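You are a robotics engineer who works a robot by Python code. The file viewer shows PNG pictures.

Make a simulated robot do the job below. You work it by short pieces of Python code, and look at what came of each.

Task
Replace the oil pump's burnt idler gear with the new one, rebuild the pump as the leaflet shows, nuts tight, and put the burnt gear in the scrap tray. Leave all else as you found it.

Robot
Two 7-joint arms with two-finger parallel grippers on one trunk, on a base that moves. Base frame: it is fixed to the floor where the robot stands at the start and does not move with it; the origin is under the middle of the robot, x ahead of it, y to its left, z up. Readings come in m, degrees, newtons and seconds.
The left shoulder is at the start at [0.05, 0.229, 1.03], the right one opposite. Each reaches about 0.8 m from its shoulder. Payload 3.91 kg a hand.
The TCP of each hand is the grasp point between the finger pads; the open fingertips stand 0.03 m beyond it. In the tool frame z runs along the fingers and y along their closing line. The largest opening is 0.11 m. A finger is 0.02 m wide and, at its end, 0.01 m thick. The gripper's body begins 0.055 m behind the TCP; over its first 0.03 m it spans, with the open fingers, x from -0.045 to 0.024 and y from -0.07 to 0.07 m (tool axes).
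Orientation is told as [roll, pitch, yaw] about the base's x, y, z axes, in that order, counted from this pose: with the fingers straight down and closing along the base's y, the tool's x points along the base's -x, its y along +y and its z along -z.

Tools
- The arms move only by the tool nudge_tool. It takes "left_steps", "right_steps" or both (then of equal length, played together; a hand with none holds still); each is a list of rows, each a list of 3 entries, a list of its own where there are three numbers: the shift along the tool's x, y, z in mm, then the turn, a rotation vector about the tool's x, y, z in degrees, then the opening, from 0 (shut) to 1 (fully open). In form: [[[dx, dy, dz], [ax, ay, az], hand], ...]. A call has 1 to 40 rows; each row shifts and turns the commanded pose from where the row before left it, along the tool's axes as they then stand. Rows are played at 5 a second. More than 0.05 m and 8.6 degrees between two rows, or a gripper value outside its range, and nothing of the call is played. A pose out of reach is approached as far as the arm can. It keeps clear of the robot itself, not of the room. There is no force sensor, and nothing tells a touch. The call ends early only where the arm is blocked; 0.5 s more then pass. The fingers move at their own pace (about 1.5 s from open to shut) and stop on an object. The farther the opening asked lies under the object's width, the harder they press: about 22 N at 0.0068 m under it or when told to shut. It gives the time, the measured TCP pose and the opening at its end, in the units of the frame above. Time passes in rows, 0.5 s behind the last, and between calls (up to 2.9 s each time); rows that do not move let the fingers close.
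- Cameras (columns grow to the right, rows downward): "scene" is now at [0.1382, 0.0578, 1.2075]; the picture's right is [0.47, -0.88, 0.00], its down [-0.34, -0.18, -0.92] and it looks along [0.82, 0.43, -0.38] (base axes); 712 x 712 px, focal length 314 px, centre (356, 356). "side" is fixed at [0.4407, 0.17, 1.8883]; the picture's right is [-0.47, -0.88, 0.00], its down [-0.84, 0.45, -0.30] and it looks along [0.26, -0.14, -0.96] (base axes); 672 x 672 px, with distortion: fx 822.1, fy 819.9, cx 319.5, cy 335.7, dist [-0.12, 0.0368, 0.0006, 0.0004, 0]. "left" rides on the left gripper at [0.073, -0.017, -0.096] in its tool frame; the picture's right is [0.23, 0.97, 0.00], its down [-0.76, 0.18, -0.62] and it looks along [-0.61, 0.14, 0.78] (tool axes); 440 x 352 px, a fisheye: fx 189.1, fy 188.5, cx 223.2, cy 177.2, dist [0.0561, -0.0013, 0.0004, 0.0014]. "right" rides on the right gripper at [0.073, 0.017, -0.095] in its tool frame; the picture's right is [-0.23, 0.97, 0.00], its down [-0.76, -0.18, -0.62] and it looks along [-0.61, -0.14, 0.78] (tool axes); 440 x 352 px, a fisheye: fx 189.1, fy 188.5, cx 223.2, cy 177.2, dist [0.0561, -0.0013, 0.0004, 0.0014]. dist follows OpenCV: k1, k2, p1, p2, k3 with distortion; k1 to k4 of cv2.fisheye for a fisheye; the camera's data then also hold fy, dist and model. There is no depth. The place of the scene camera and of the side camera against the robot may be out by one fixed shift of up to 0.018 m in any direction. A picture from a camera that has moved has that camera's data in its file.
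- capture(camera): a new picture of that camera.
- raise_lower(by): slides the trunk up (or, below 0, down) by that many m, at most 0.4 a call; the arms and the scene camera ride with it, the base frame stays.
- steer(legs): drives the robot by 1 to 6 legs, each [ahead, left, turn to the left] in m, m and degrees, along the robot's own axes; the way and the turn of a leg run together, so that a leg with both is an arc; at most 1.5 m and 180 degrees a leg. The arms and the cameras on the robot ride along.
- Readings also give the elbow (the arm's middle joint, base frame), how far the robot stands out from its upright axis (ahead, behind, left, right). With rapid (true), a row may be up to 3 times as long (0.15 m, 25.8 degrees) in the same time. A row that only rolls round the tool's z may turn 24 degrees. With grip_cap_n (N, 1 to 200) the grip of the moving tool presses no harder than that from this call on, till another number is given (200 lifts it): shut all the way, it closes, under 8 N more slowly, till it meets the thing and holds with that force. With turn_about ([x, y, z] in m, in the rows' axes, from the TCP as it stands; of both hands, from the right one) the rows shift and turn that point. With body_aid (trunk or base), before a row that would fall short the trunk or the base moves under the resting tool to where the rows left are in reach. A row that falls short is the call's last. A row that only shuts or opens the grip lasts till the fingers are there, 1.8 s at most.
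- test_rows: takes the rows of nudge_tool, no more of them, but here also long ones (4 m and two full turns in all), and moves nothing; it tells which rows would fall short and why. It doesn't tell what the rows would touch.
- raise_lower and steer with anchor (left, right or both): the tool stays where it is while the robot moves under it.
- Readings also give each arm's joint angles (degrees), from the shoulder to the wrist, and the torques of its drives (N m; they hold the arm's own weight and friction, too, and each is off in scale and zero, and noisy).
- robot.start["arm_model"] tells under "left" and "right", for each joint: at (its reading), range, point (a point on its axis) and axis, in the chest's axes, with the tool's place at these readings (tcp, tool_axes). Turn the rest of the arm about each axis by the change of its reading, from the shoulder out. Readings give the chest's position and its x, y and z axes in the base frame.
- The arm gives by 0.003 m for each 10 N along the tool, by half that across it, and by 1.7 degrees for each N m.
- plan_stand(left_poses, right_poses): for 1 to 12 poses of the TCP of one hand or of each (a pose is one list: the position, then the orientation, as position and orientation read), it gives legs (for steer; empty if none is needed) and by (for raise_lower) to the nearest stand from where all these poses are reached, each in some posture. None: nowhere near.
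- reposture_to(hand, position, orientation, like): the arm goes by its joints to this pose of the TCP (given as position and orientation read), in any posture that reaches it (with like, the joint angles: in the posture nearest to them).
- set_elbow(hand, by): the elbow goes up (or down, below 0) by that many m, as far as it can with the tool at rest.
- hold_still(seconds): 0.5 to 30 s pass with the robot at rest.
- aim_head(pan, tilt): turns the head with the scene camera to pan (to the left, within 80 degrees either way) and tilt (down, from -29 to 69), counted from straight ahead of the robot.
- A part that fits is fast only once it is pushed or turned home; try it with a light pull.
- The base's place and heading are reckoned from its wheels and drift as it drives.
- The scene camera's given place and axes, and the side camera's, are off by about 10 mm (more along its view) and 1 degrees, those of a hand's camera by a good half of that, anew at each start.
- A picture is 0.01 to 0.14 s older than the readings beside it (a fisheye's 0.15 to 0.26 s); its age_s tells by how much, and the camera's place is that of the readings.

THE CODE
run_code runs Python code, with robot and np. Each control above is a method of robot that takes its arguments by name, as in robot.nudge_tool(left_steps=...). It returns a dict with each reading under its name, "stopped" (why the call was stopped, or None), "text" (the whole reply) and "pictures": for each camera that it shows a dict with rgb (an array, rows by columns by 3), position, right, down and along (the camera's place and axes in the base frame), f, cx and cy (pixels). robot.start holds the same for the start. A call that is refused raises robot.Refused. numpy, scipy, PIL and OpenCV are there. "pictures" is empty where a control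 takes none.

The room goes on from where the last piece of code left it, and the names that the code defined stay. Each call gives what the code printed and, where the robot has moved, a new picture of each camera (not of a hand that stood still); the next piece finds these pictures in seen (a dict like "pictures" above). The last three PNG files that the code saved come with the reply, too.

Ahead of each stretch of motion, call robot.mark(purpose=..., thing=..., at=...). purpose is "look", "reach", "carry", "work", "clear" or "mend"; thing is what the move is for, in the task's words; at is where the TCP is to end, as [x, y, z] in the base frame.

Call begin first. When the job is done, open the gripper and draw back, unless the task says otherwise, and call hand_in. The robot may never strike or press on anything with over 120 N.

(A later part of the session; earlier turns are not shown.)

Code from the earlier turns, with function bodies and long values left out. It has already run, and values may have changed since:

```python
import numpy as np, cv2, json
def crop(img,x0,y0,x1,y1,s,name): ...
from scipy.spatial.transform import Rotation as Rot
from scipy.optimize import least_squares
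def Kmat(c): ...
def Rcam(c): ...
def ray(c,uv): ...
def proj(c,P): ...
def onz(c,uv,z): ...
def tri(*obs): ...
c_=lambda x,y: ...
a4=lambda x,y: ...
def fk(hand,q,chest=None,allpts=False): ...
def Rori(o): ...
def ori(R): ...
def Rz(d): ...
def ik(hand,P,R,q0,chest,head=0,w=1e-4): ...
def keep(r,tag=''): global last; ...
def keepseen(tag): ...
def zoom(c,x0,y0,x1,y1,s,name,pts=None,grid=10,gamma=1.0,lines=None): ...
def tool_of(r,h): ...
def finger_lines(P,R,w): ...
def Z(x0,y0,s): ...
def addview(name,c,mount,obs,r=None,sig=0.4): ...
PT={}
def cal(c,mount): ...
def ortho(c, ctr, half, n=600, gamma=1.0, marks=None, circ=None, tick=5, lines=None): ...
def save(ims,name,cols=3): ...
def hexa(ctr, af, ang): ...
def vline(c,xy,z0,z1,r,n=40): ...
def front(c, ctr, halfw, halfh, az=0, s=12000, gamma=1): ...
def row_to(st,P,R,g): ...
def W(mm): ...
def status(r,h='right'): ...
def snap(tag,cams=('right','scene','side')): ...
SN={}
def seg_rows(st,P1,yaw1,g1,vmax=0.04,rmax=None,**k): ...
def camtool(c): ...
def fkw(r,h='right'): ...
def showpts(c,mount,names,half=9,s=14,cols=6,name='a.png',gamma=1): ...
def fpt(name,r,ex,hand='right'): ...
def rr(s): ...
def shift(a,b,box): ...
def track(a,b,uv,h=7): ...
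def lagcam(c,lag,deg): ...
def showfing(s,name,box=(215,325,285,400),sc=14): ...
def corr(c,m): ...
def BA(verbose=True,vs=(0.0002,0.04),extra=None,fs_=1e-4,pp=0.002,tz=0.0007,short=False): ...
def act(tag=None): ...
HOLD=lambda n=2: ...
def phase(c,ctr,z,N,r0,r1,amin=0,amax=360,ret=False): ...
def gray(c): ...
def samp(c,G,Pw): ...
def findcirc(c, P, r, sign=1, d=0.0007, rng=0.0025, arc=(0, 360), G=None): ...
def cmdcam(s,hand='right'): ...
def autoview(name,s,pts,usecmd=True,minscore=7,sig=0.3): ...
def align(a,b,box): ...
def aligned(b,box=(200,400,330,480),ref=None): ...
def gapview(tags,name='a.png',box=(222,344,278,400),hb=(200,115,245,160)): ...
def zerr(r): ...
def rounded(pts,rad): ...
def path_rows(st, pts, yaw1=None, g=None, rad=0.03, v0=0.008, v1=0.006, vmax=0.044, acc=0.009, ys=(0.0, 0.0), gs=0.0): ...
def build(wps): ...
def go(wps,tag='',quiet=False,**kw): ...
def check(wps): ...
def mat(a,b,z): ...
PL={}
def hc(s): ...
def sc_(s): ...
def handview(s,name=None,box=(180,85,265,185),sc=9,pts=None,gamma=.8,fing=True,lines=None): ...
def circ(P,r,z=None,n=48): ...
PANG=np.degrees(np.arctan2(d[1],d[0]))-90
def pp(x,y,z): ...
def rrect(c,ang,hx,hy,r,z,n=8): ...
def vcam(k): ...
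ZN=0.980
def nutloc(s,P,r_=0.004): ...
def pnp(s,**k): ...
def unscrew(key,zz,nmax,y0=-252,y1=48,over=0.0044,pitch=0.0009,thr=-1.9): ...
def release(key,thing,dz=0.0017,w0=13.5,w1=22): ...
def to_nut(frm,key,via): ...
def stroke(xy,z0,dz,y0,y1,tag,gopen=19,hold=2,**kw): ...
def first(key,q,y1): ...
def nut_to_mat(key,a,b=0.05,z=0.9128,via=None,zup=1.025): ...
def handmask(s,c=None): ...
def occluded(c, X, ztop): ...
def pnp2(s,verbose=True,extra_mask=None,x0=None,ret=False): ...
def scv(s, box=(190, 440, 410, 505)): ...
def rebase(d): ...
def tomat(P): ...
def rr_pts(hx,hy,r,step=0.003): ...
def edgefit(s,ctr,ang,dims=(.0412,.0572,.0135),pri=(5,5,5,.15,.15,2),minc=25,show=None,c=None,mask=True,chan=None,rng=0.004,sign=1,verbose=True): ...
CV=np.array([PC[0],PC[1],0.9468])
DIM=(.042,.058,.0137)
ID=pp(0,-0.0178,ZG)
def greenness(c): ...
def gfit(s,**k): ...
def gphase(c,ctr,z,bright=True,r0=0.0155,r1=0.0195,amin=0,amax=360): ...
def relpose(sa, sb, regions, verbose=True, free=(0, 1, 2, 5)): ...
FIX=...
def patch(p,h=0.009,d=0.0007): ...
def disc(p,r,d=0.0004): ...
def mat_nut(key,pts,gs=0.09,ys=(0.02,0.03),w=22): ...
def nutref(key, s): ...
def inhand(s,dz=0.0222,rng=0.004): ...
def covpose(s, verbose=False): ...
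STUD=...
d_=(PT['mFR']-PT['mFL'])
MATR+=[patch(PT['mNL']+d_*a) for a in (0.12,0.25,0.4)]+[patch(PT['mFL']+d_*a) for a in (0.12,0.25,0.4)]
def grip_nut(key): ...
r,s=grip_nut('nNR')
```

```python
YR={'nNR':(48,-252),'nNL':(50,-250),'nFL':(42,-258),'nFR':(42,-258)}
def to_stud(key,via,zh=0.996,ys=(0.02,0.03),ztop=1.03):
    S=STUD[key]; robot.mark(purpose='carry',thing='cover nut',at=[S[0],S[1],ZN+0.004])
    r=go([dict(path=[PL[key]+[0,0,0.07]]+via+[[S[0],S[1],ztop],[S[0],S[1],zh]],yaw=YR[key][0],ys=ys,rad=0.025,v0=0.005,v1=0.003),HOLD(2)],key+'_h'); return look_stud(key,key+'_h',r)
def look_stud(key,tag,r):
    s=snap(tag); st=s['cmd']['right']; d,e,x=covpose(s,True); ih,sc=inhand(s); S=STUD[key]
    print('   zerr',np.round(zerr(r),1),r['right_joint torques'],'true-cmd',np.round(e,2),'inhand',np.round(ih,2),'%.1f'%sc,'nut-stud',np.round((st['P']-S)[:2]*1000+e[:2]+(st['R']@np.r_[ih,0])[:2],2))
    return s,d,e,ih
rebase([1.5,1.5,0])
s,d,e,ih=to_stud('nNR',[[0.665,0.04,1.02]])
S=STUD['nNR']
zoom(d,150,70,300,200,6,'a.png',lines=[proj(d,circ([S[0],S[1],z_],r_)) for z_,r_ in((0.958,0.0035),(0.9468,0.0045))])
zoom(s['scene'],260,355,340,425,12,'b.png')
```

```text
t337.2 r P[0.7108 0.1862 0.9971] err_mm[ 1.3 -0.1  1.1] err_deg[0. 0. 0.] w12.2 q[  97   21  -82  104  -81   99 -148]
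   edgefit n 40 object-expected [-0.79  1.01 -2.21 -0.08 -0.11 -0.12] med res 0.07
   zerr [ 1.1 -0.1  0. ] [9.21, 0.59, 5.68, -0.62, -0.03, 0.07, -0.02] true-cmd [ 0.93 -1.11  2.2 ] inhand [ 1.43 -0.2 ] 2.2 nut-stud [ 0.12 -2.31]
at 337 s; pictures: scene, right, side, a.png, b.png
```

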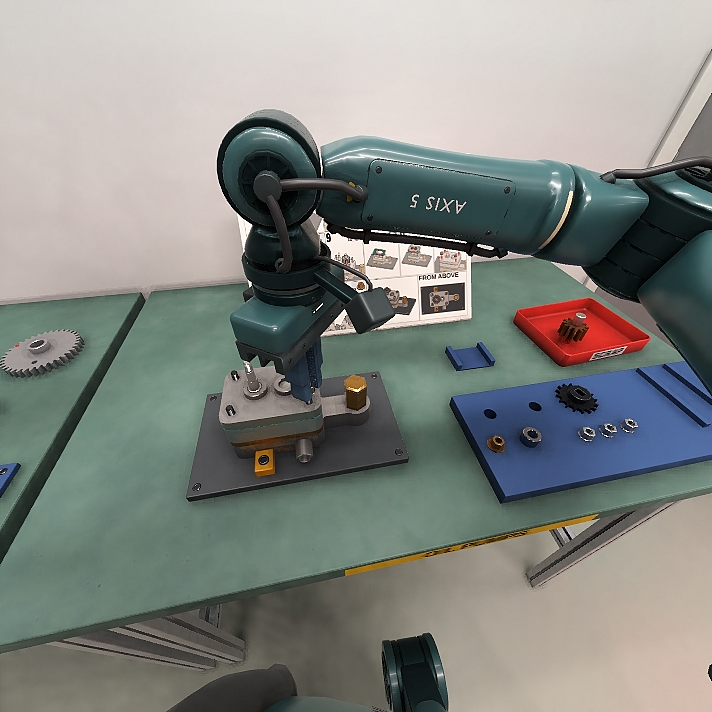

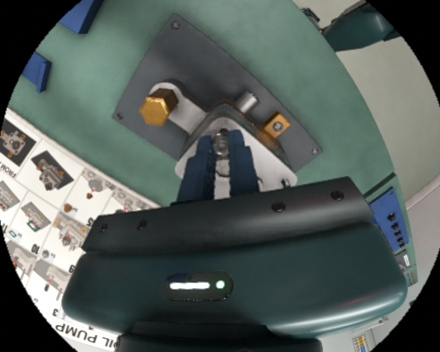

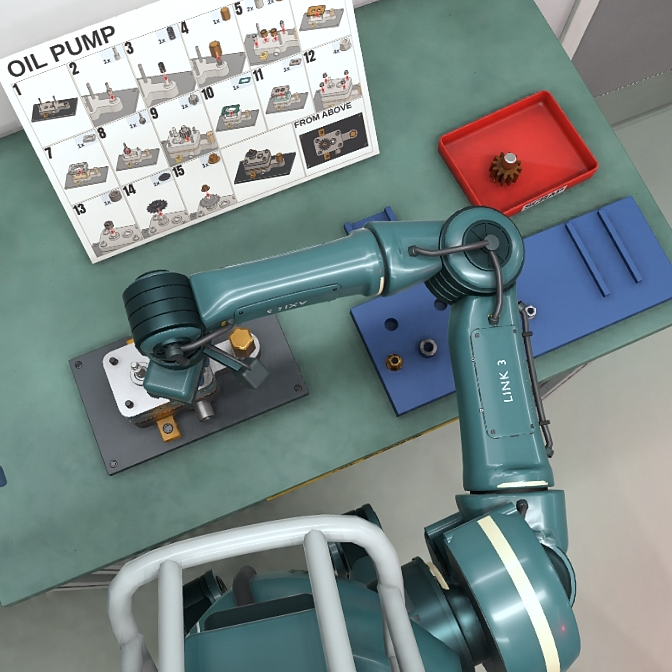

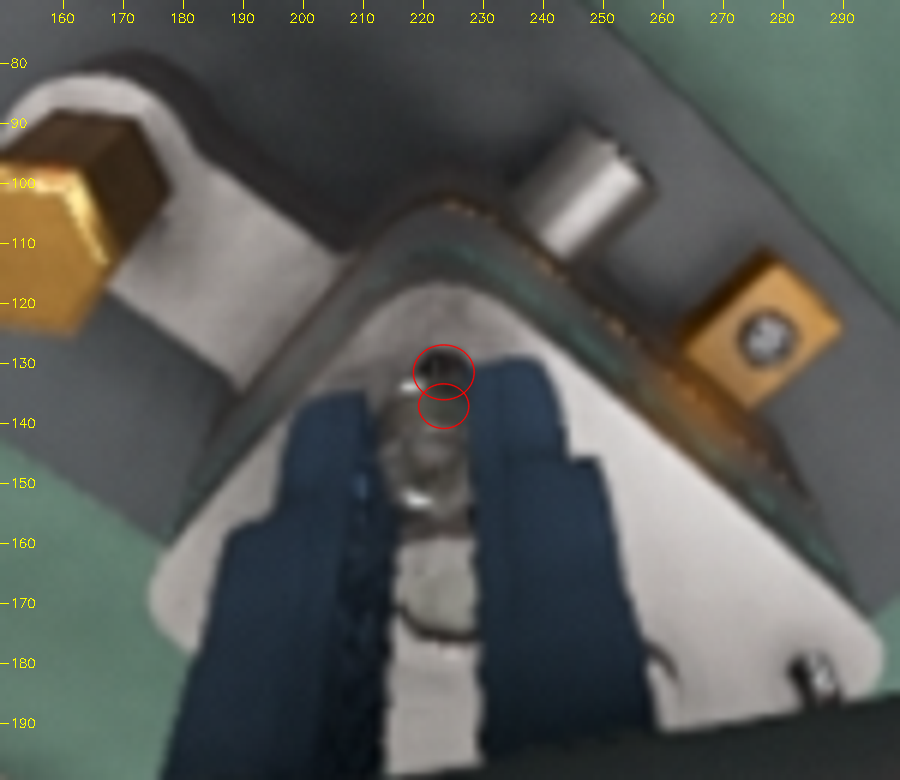

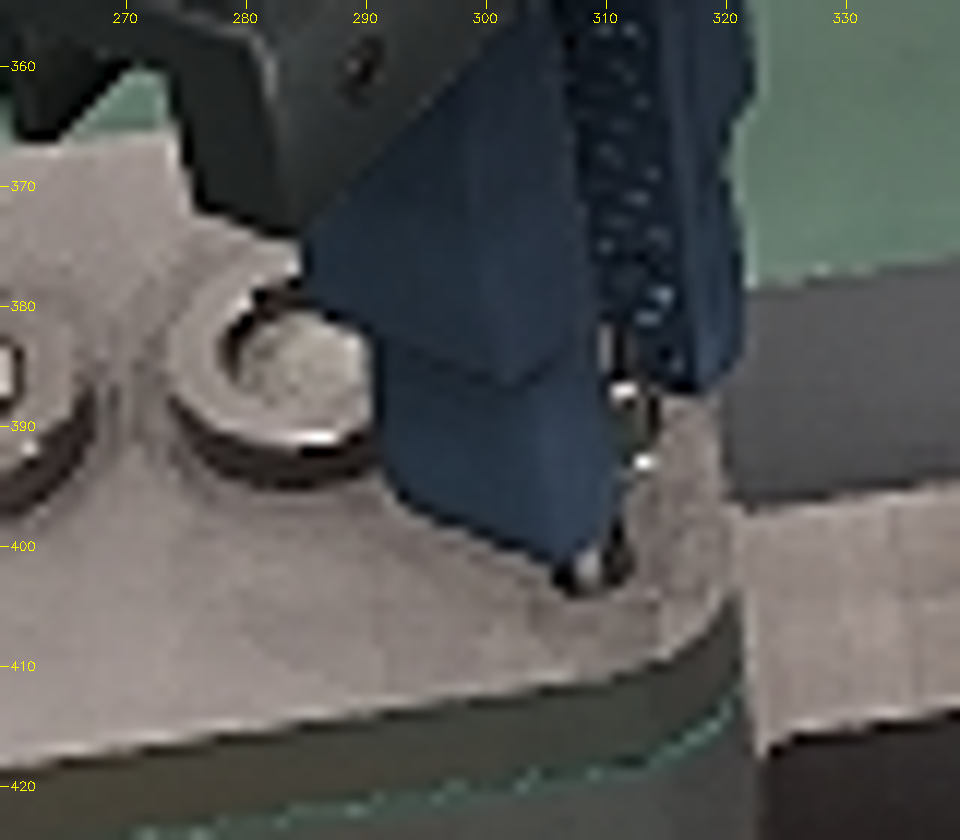

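```python
for k in ['H3','nNR_u0']: relpose(SN[k],s,FIX)
rebase([0.9,-1.1,1.0])
r=go([dict(P=[S[0],S[1],0.9935],n=1),dict(P=[S[0],S[1],0.987],n=4),HOLD(1)],'nNR_i'); s,d,e,ih=look_stud('nNR','nNR_i',r)
save([handview(SN[k],None,box=(180,105,265,185),sc=7,fing=False) for k in ['nNR_h','nNR_i']],'a.png',2)
```

```text
relpose 7 [ 1.59 -0.82  1.64 -0.03] rms 0.29
   relpose 7 [ 1.2  -1.22  4.61 -0.07] rms 0.28
t338.5 r P[0.7102 0.1872 0.9842] err_mm[ 0.7  0.9 -2.8] err_deg[-0.   0.1 -0. ] w12.3 q[  96   21  -82  105  -82   98 -148]
   edgefit n 31 object-expected [ 0.28  0.    0.66  0.02 -0.04 -0.07] med res 0.06
   zerr [-2.8 -1.6 -2.9] [9.28, 0.64, 6.2, -0.9, -0.1, 0.05, -0.02] true-cmd [-0.22 -0.04 -0.62] inhand [ 0.26 -0.17] 5.8 nut-stud [-0.26 -0.35]
at 339 s; pictures: scene, right, side, a.png
```

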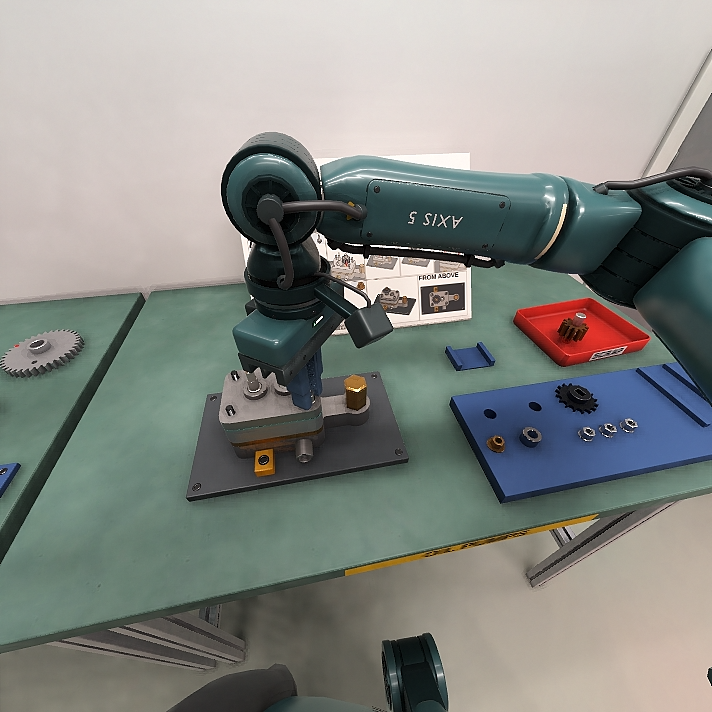

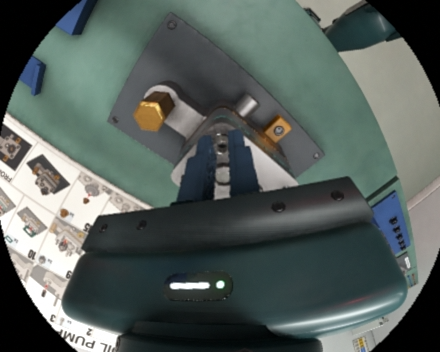

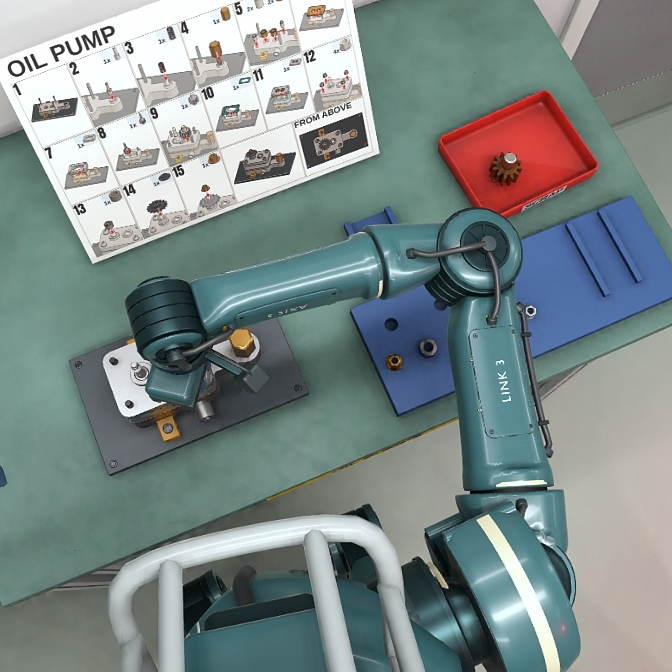

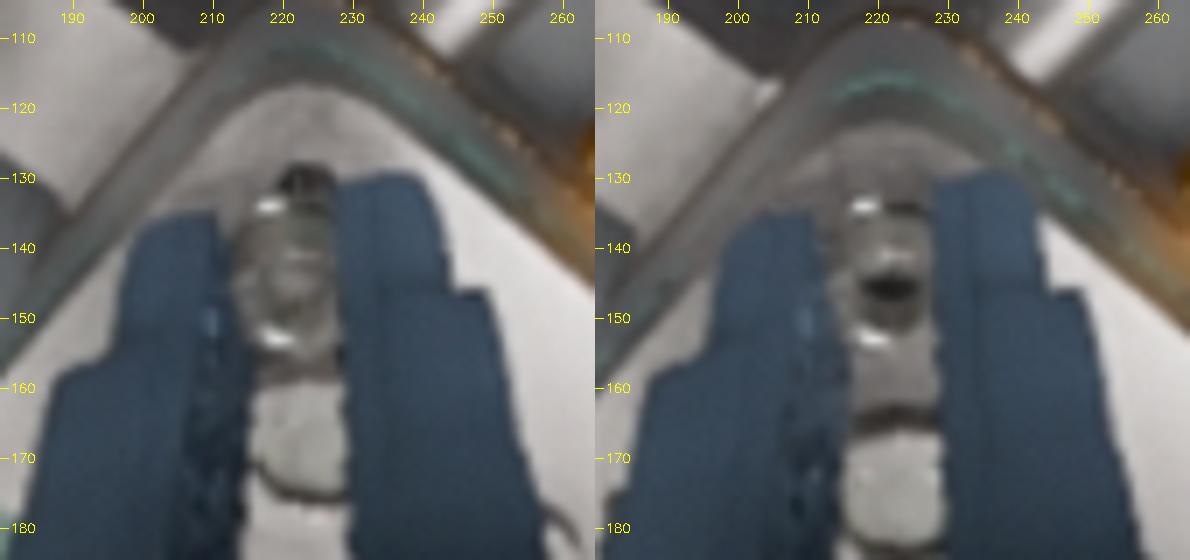

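```python
def report(key,tag,r):
    s=snap(tag); st=s['cmd']['right']; d,e,x=covpose(s); ih,sc=inhand(s); S=STUD[key]
    best=None
    P,R=tool_of(r,'right'); ye=np.degrees(Rot.from_matrix(R@st['R'].T).as_rotvec())[2]
    print(tag,'yaw',st['yaw'],'(err %.1f)'%ye,'z %.4f'%st['P'][2],'w%.1f'%(r['right_gripper_width']*1000),'zerr',np.round(zerr(r),1),r['right_joint torques'],'\n    true-cmd',np.round(e,1),'truez %.1f'%(st['P'][2]*1000+e[2]),'inhand',np.round(ih,1),'%.1f'%sc, 'STOPPED '+str(r['stopped']) if r['stopped'] else '')
    return s,e,ih
robot.mark(purpose='work',thing='cover nut',at=[S[0],S[1],ZN])
r=go([dict(P=[S[0],S[1],0.9838],n=2),dict(P=[S[0],S[1],0.983],yaw=-252,rmax=23.5),HOLD(2)],'nNR_t0',quiet=True); s,e,ih=report('nNR','nNR_t0',r)
save([handview(SN[k],None,box=(180,105,265,185),sc=7,fing=False) for k in ['H2','nNR_t0']],'a.png',2)
```

```text
nNR_t0 yaw -252 (err 0.2) z 0.9830 w12.2 zerr [0.7 2.  0.7] [7.89, -0.29, 5.18, -1.47, -0.1, -0.56, 0.01] 
    true-cmd [ 0.  -0.6  2.3] truez 985.3 inhand [ 0.5 -0. ] 6.1
at 342 s; pictures: scene, right, side, a.png
```

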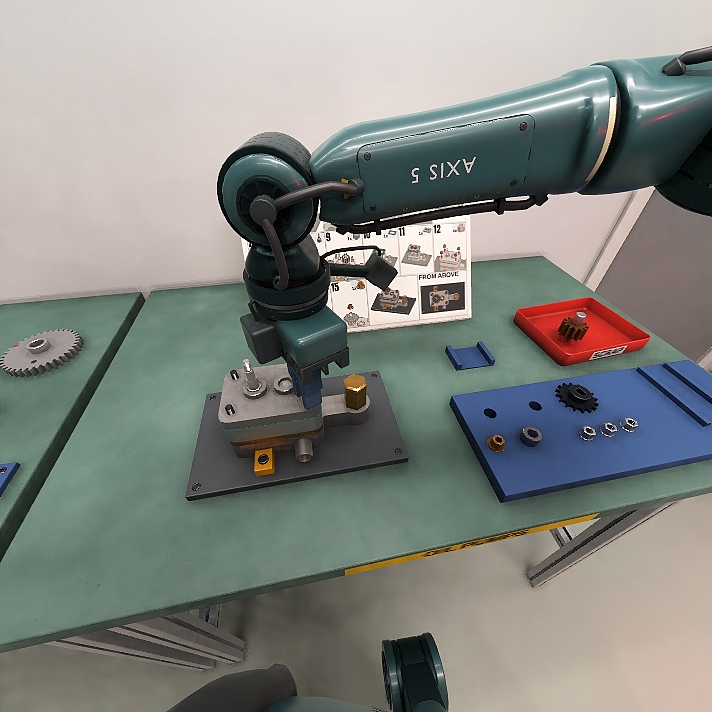

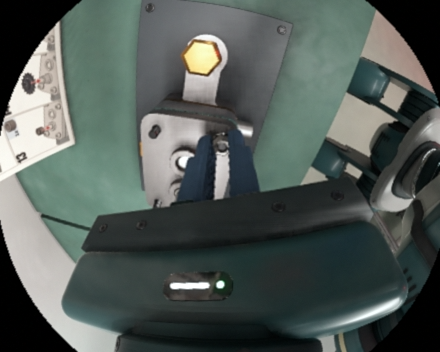

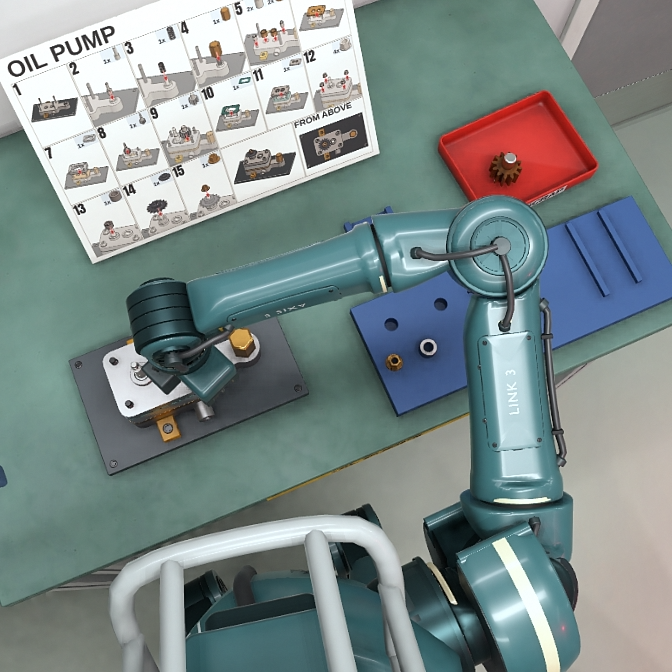

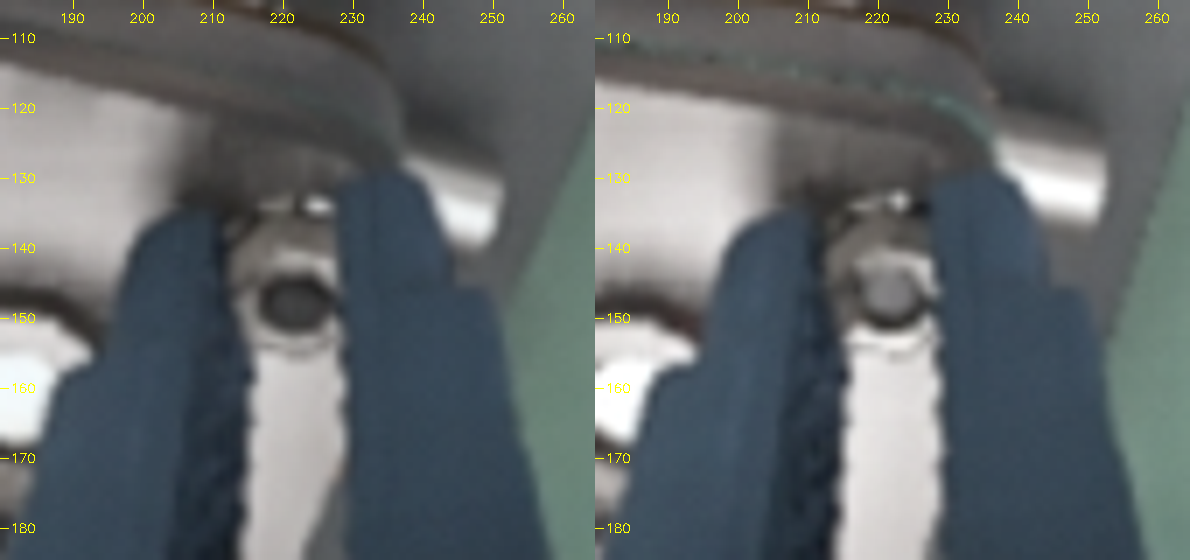

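```python
def nuth(key,s,h0=0.002):
    d,e,x=covpose(s); S=STUD[key]; q,sc=findcirc(d,S+[0,0,h0],0.004,1); v=d['position']-q; u=v[:2]/np.linalg.norm(v[:2]); t=np.linalg.norm(v[:2])/v[2]
    h=h0-((q-S)[:2]@u)/t; print('    nut height %.1f mm, across %.1f (score %.1f)'%(h*1000,np.cross(u,(q-S)[:2])*1000,sc)); return h
for k,t in (('nNR','H2'),('nNR','H1'),('nFL','nFL_grip'),('nNL','nNL_grip'),('nFR','nFR_grip'),('nNR','nNR_t0')): print(t,end=''); nuth(k,SN[t])
def run_down(key,z0,i,y1=None,dz=-0.0012):
    S=STUD[key]; y0,ye=YR[key]; t='%s_t%d'%(key,i)
    r=stroke(S[:2],z0,dz,y0,ye if y1 is None else y1,t,hold=1,quiet=True); s,e,ih=report(key,t,r); h=nuth(key,s); return r,s,h
r,s,h=run_down('nNR',0.9838,1)
if r['right_gripper_width']<0.0128 and not r['stopped']: r,s,h=run_down('nNR',0.9828,2)
save([handview(SN[k],None,box=(180,105,265,185),sc=5.5,fing=False) for k in ['nNR_t0','nNR_t1','nNR_t2']],'a.png',3)
```

```text
H2    nut height 0.1 mm, across 0.1 (score 7.3)
H1    nut height 0.1 mm, across 0.1 (score 10.1)
nFL_grip    nut height -0.1 mm, across 0.1 (score 9.3)
nNL_grip    nut height -0.2 mm, across 0.4 (score 7.9)
nFR_grip    nut height -0.2 mm, across -0.0 (score 8.6)
nNR_t0    nut height 3.7 mm, across -0.2 (score 5.8)
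nNR_t1 yaw -252 (err -0.2) z 0.9826 w15.0 zerr [-1.1 -2.3 -2.1] [9.12, 0.22, 5.61, -1.6, 0.14, -0.03, 0.06] 
    true-cmd [-0.9 -1.   2.3] truez 984.9 inhand [-0.3  0. ] 7.8 
    nut height 4.1 mm, across -1.2 (score 7.6)
Traceback (most recent call last):
  File "code100", line 10, in <module>
    save([handview(SN[k],None,box=(180,105,265,185),sc=5.5,fing=False) for k in ['nNR_t0','nNR_t1','nNR_t2']],'a.png',3)
                   ~~^^^
KeyError: 'nNR_t2'
at 349 s; pictures: scene, side
```

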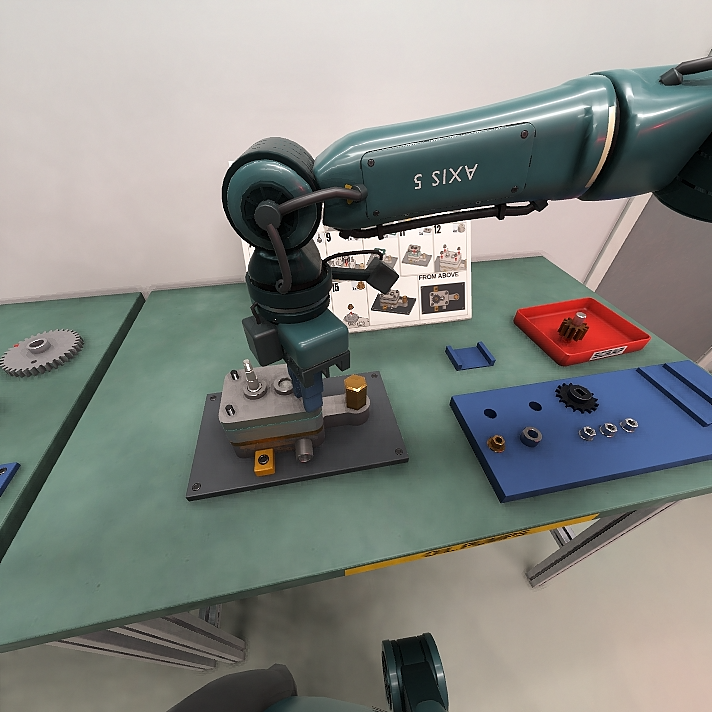

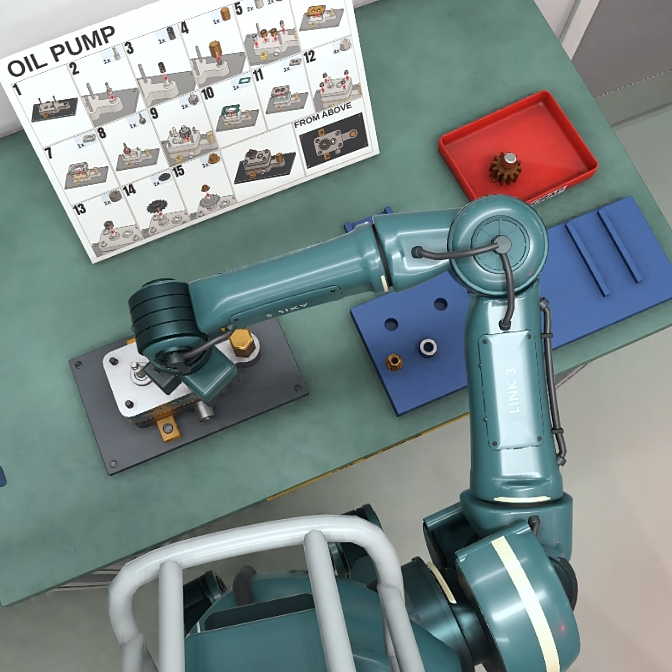

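```python
s=snap('nNR_t1b'); print(s['r']['right_gripper_width'], last['right_gripper_width'] if isinstance(last,dict) else '')
save([handview(SN[k],None,box=(190,115,255,175),sc=7.5,fing=False) for k in ['H2','nNR_t0','nNR_t1b']],'a.png',3)
save([zoom(SN[k]['scene'],280,375,335,425,9,None) for k in ['H2','nNR_t0','nNR_t1b']],'b.png',3)
ims=[]
for k in ['H2','nNR_t0','nNR_t1b']:
    d,e,x=covpose(SN[k]); ims.append(ortho(d,S+[0,0,0 if k=='H2' else 0.0037],0.016,n=480,circ=[0.004,0.0075]))
save(ims,'c.png',3)
nuth('nNR',s)
print(SN['nNR_t0']['r']['right_joint angles'],s['r']['right_joint angles'])
```

```text
0.015 0.015
    nut height 4.0 mm, across -1.1 (score 7.7)
[113.7, 20.4, -102.6, 104.9, -69.6, 81.1, 147.7] [112.8, 20.8, -102.2, 105.3, -70.4, 80.9, 148.3]
at 349 s; pictures: a.png, b.png, c.png
```

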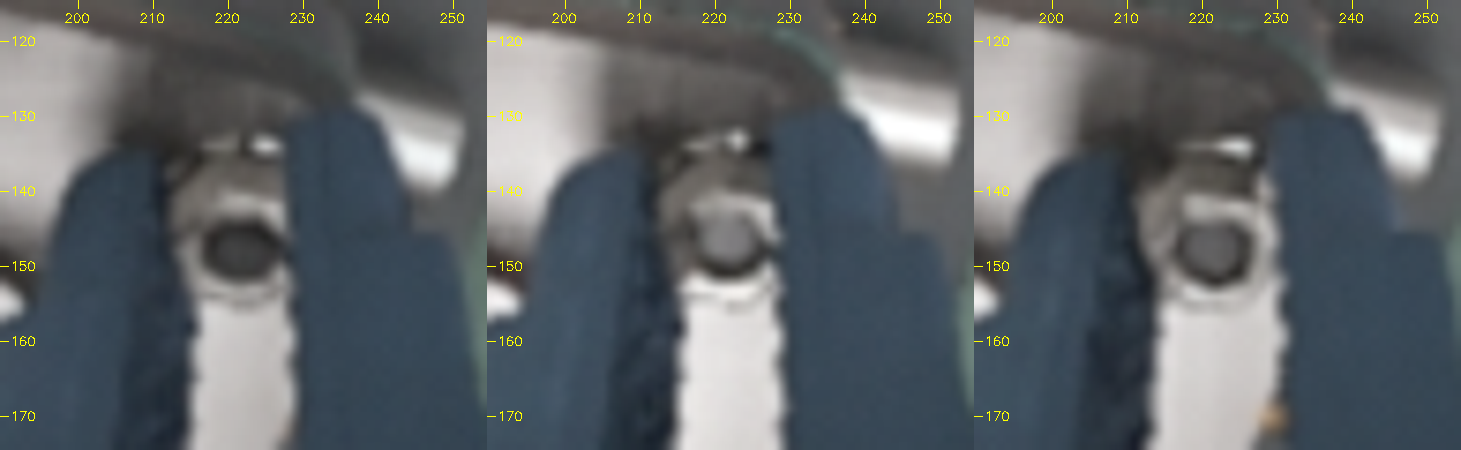

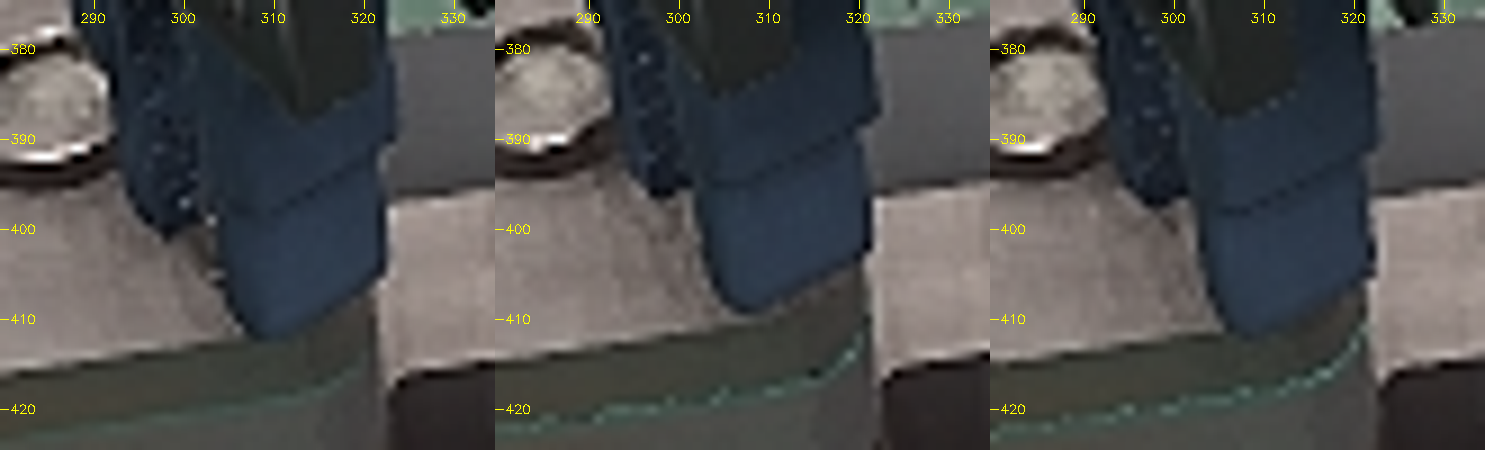

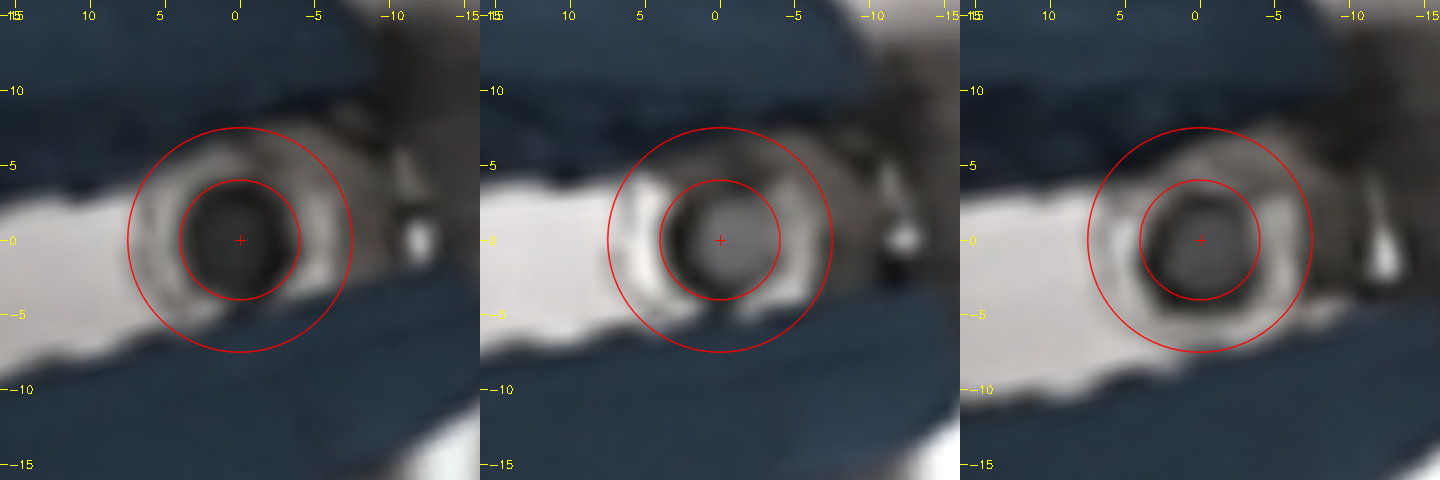

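```python
for k in ['nNR_t0','nNR_t1','nNR_t1b']:
    print(k); covpose(SN[k],True); relpose(SN['H2'],SN[k],FIX+[patch(PT['cap'],0.016)]); relpose(SN['H2'],SN[k],FIX+[patch(PT['cap'],0.016)],free=(0,1,2,3,4,5))
edgefit(SN['nNR_t1b'],CV,PANG,DIM,pri=(5,5,5,.3,.3,4),minc=15,show=((130,95,280,215),8,'a.png'))
edgefit(SN['H2'],CV,PANG,DIM,pri=(5,5,5,.3,.3,4),minc=15,show=((130,95,280,215),8,'b.png'))
```

```text
nNR_t0
   edgefit n 51 object-expected [ 0.53  0.16 -2.34 -0.03  0.06 -0.75] med res 0.10
   relpose 6 [-0.56  0.1   0.65  1.26] rms 0.39
   relpose 6 [0.05 0.15 0.93 0.02 0.63 1.09] rms 0.37
nNR_t1
   edgefit n 42 object-expected [ 4.53 -2.13 -2.43 -0.05  0.1  -5.1 ] med res 0.09
   relpose 6 [-0.27  0.73 -1.09  5.17] rms 0.18
   relpose 6 [-0.24  0.52 -0.89  0.34  0.15  5.22] rms 0.17
nNR_t1b
   edgefit n 42 object-expected [ 4.5  -2.15 -2.35 -0.04  0.09 -5.11] med res 0.09
   relpose 6 [-0.27  0.73 -1.09  5.17] rms 0.18
   relpose 6 [-0.24  0.52 -0.89  0.33  0.15  5.22] rms 0.17
   edgefit n 42 object-expected [ 4.5  -2.15 -2.35 -0.04  0.09 -5.11] med res 0.09
   edgefit n 48 object-expected [-0.32  0.81 -1.3  -0.04  0.08  0.01] med res 0.06
at 349 s; pictures: a.png, b.png
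```

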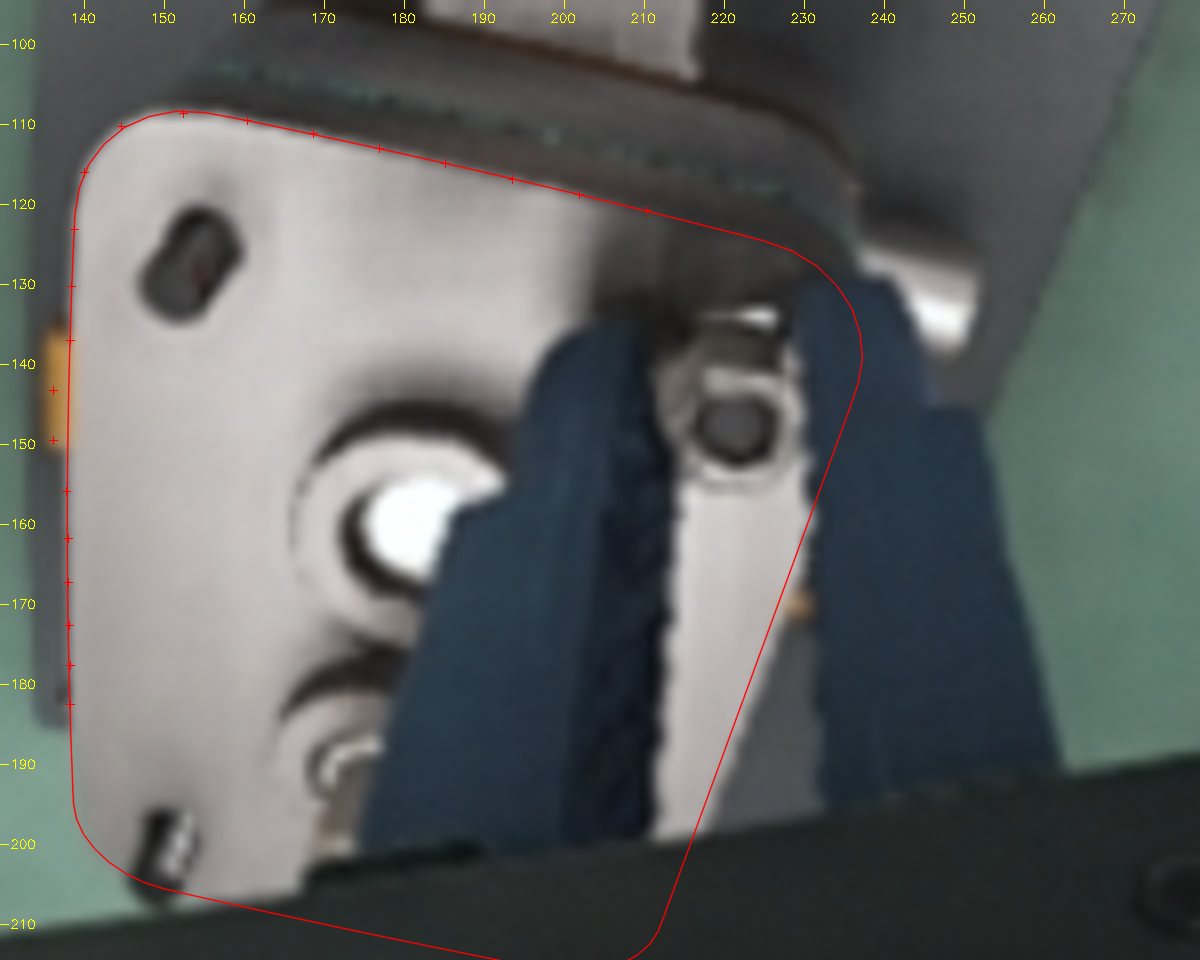

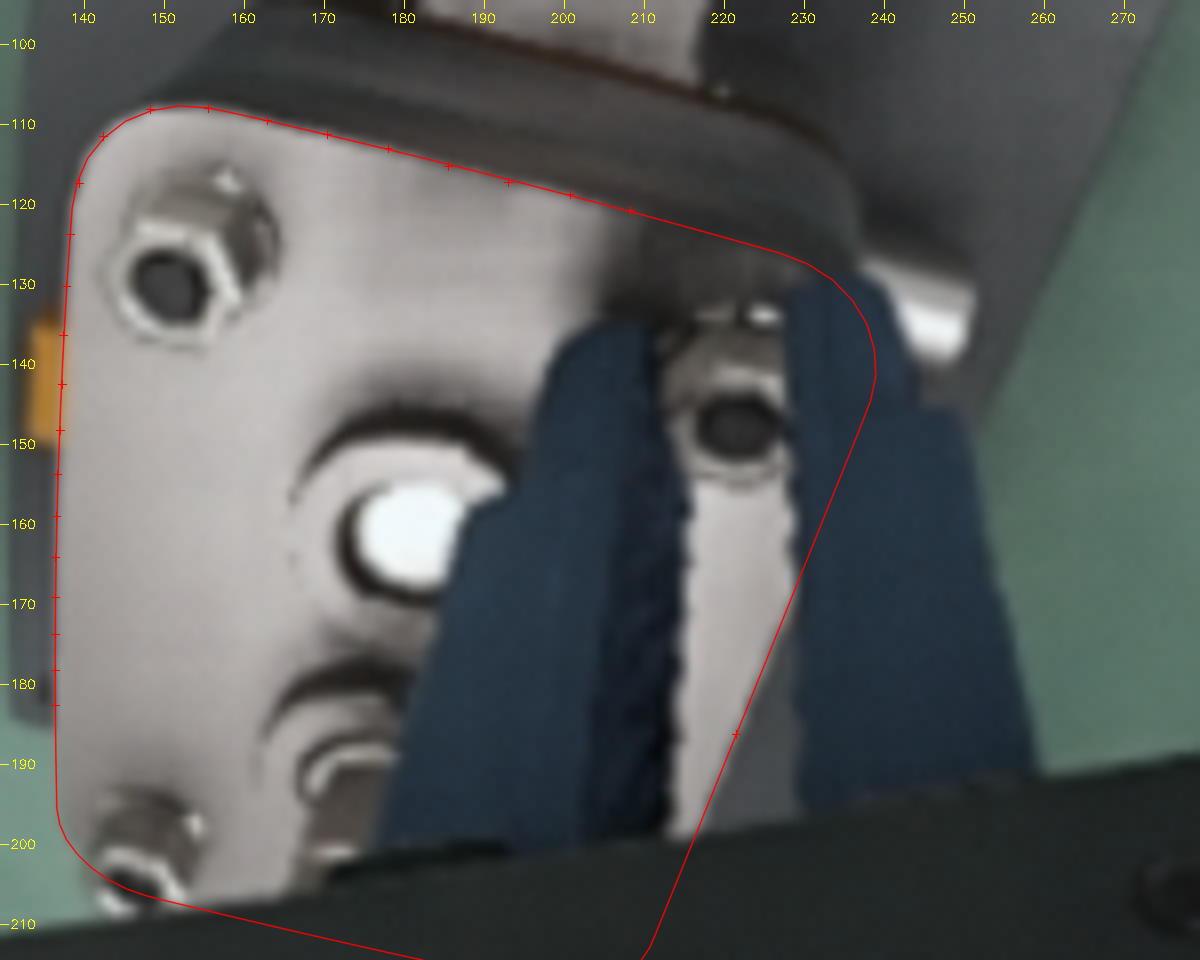

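```python
def edge_patches():
    o=rrect(CV[:2],CV[2],*DIM,PANG,n=4); P0,_=rr_pts(*DIM,step=0.024); return [patch(CV+Rz(PANG)@p,0.006,0.0006) for p in P0]
PUMP=FIX+[patch(PT['cap'],0.016)]+edge_patches()+[patch([ID[0],ID[1],0.954],0.015)]
def regcam(ref,s,regions=None,verbose=True):
    ca,ea,_=covpose(ref); cb=hc(s); Ga=cv2.GaussianBlur(gray(ca),(0,0),0.8); Ma=handmask(ref); Mb=handmask(s); R_=[]
    tip=s['cmd']['right']['P']-[0,0,.028]
    def cam(y):
        Q=Rz(y[3]); d=dict(cb); d['position']=tip+Q@(cb['position']-tip)+y[:3]/1000; d['right'],d['down'],d['along']=Rcam(cb)@Q.T; return d
    best=None
    for X in (regions or PUMP):
        ok=np.ones(len(X),bool)
        for c,M in((ca,Ma),(cb,Mb)):
            u=proj(c,X); ok&=(u[:,0]>3)&(u[:,0]<436)&(u[:,1]>3)&(u[:,1]<348); ok&=~cv2.dilate(M.astype(np.uint8),np.ones((5,5))).astype(bool)[np.clip(u[:,1],0,351).astype(int),np.clip(u[:,0],0,439).astype(int)]
        if ok.mean()>0.6: a=samp(ca,Ga,X[ok]); R_.append((X[ok],(a-a.mean())/(a.std()+3)))
    Gb=cv2.GaussianBlur(gray(cb),(0,0),0.8)
    def f(y):
        d=cam(y); o=[]
        for X,a in R_: b=samp(d,Gb,X); o.append((b-b.mean())/(b.std()+3)-a)
        return np.concatenate(o)
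    y0=min(([0,0,0,a] for a in np.arange(-8,8.1,1)),key=lambda y:np.sum(f(np.array(y,float))**2))
    o=least_squares(f,np.array(y0,float)+1e-3,loss='soft_l1',f_scale=0.3,jac=lambda y:np.stack([(f(y+e)-f(y-e))/0.2 for e in np.eye(4)*0.1],1))
    if verbose: print('    reg',len(R_),np.round(o.x,2),'rms %.2f'%np.sqrt(np.mean(o.fun**2)),'true z %.1f'%(s['cmd']['right']['P'][2]*1000+o.x[2]))
    return cam(o.x),o.x
def nuth(key,s,ref,h0=0.002):
    d,y=regcam(ref,s); S=STUD[key]; q,sc=findcirc(d,S+[0,0,h0],0.004,1); v=d['position']-q; u=v[:2]/np.linalg.norm(v[:2]); t=np.linalg.norm(v[:2])/v[2]
    h=h0-((q-S)[:2]@u)/t; print('    nut height %.1f mm, across %.1f (score %.1f)'%(h*1000,np.cross(u,(q-S)[:2])*1000,sc)); return h,d,y
ims=[]
for k in ['H2','nNR_t0','nNR_t1b']:
    h,d,y=nuth('nNR',SN[k],SN['H2']); ims.append(ortho(d,S,0.016,n=480,circ=[0.004,0.0075]))
save(ims,'c.png',3)
```

```text
reg 14 [ 0.4  -0.77  1.19 -0.02] rms 0.02 true z 981.2
    nut height 0.1 mm, across 0.2 (score 7.3)
    reg 13 [ 0.19 -0.73  2.49  1.01] rms 0.40 true z 985.5
    nut height 3.7 mm, across -0.0 (score 5.8)
    reg 13 [ 0.25 -0.07  0.03  5.08] rms 0.21 true z 982.6
    nut height 3.0 mm, across 0.1 (score 7.9)
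at 349 s; pictures: c.png
```

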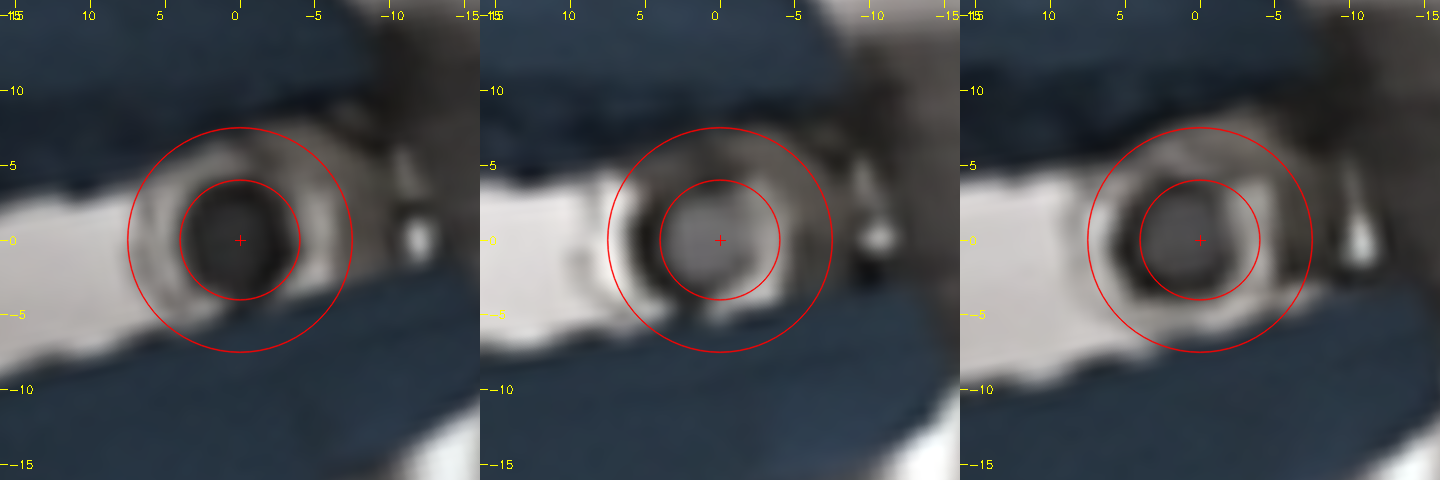

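```python
REF={'nNR':'H2','nFL':'nFL_grip','nNL':'nNL_grip','nFR':'nFR_grip'}
def report(key,tag,r):
    s=snap(tag); st=s['cmd']['right']; ih,sc=inhand(s)
    P,R=tool_of(r,'right'); ye=np.degrees(Rot.from_matrix(R@st['R'].T).as_rotvec())[2]
    print(tag,'yaw',st['yaw'],'(err %.1f)'%ye,'z %.4f'%st['P'][2],'w%.1f'%(r['right_gripper_width']*1000),'zerr',np.round(zerr(r),1),r['right_joint torques'],'inhand',np.round(ih,1),'%.1f'%sc, 'STOPPED '+str(r['stopped']) if r['stopped'] else '')
    return s
def run_down(key,z0,i,y1=None,dz=-0.001,hold=1,ref=None):
    S=STUD[key]; y0,ye=YR[key]; t='%s_t%d'%(key,i)
    r=stroke(S[:2],z0,dz,y0,ye if y1 is None else y1,t,hold=hold,quiet=True); s=report(key,t,r); h,d,y=nuth(key,s,SN[ref or REF[key]]); return r,s,h,y
r,s,h,y=run_down('nNR',0.9851,2)
if r['right_gripper_width']<0.0128 and not r['stopped'] and h>0.0014: r,s,h,y=run_down('nNR',0.9841,3)
save([handview(SN[k],None,box=(190,115,255,175),sc=7.5,fing=False) for k in ['nNR_t1','nNR_t2','nNR_t3'] if k in SN],'a.png',3)
```

```text
nNR_t2 yaw -252 (err -0.3) z 0.9841 w12.1 zerr [-0.6 -1.  -2. ] [9.19, 0.85, 5.05, -1.15, -0.02, 0.01, 0.03] inhand [1.8 0.3] 7.0 
    reg 13 [-0.14  0.67 -0.21  5.79] rms 0.22 true z 983.9
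    nut height 1.8 mm, across 0.1 (score 7.0)
nNR_t3 yaw -252 (err -0.1) z 0.9831 w12.1 zerr [-1.7 -0.2 -2.2] [9.21, 0.62, 5.21, -1.4, 0.08, -0.06, 0.06] inhand [1.3 0.4] 8.5 
    reg 13 [-0.11 -0.04  0.41  0.78] rms 0.40 true z 983.5
    nut height 1.0 mm, across -0.2 (score 8.5)
at 364 s; pictures: scene, side, a.png
```

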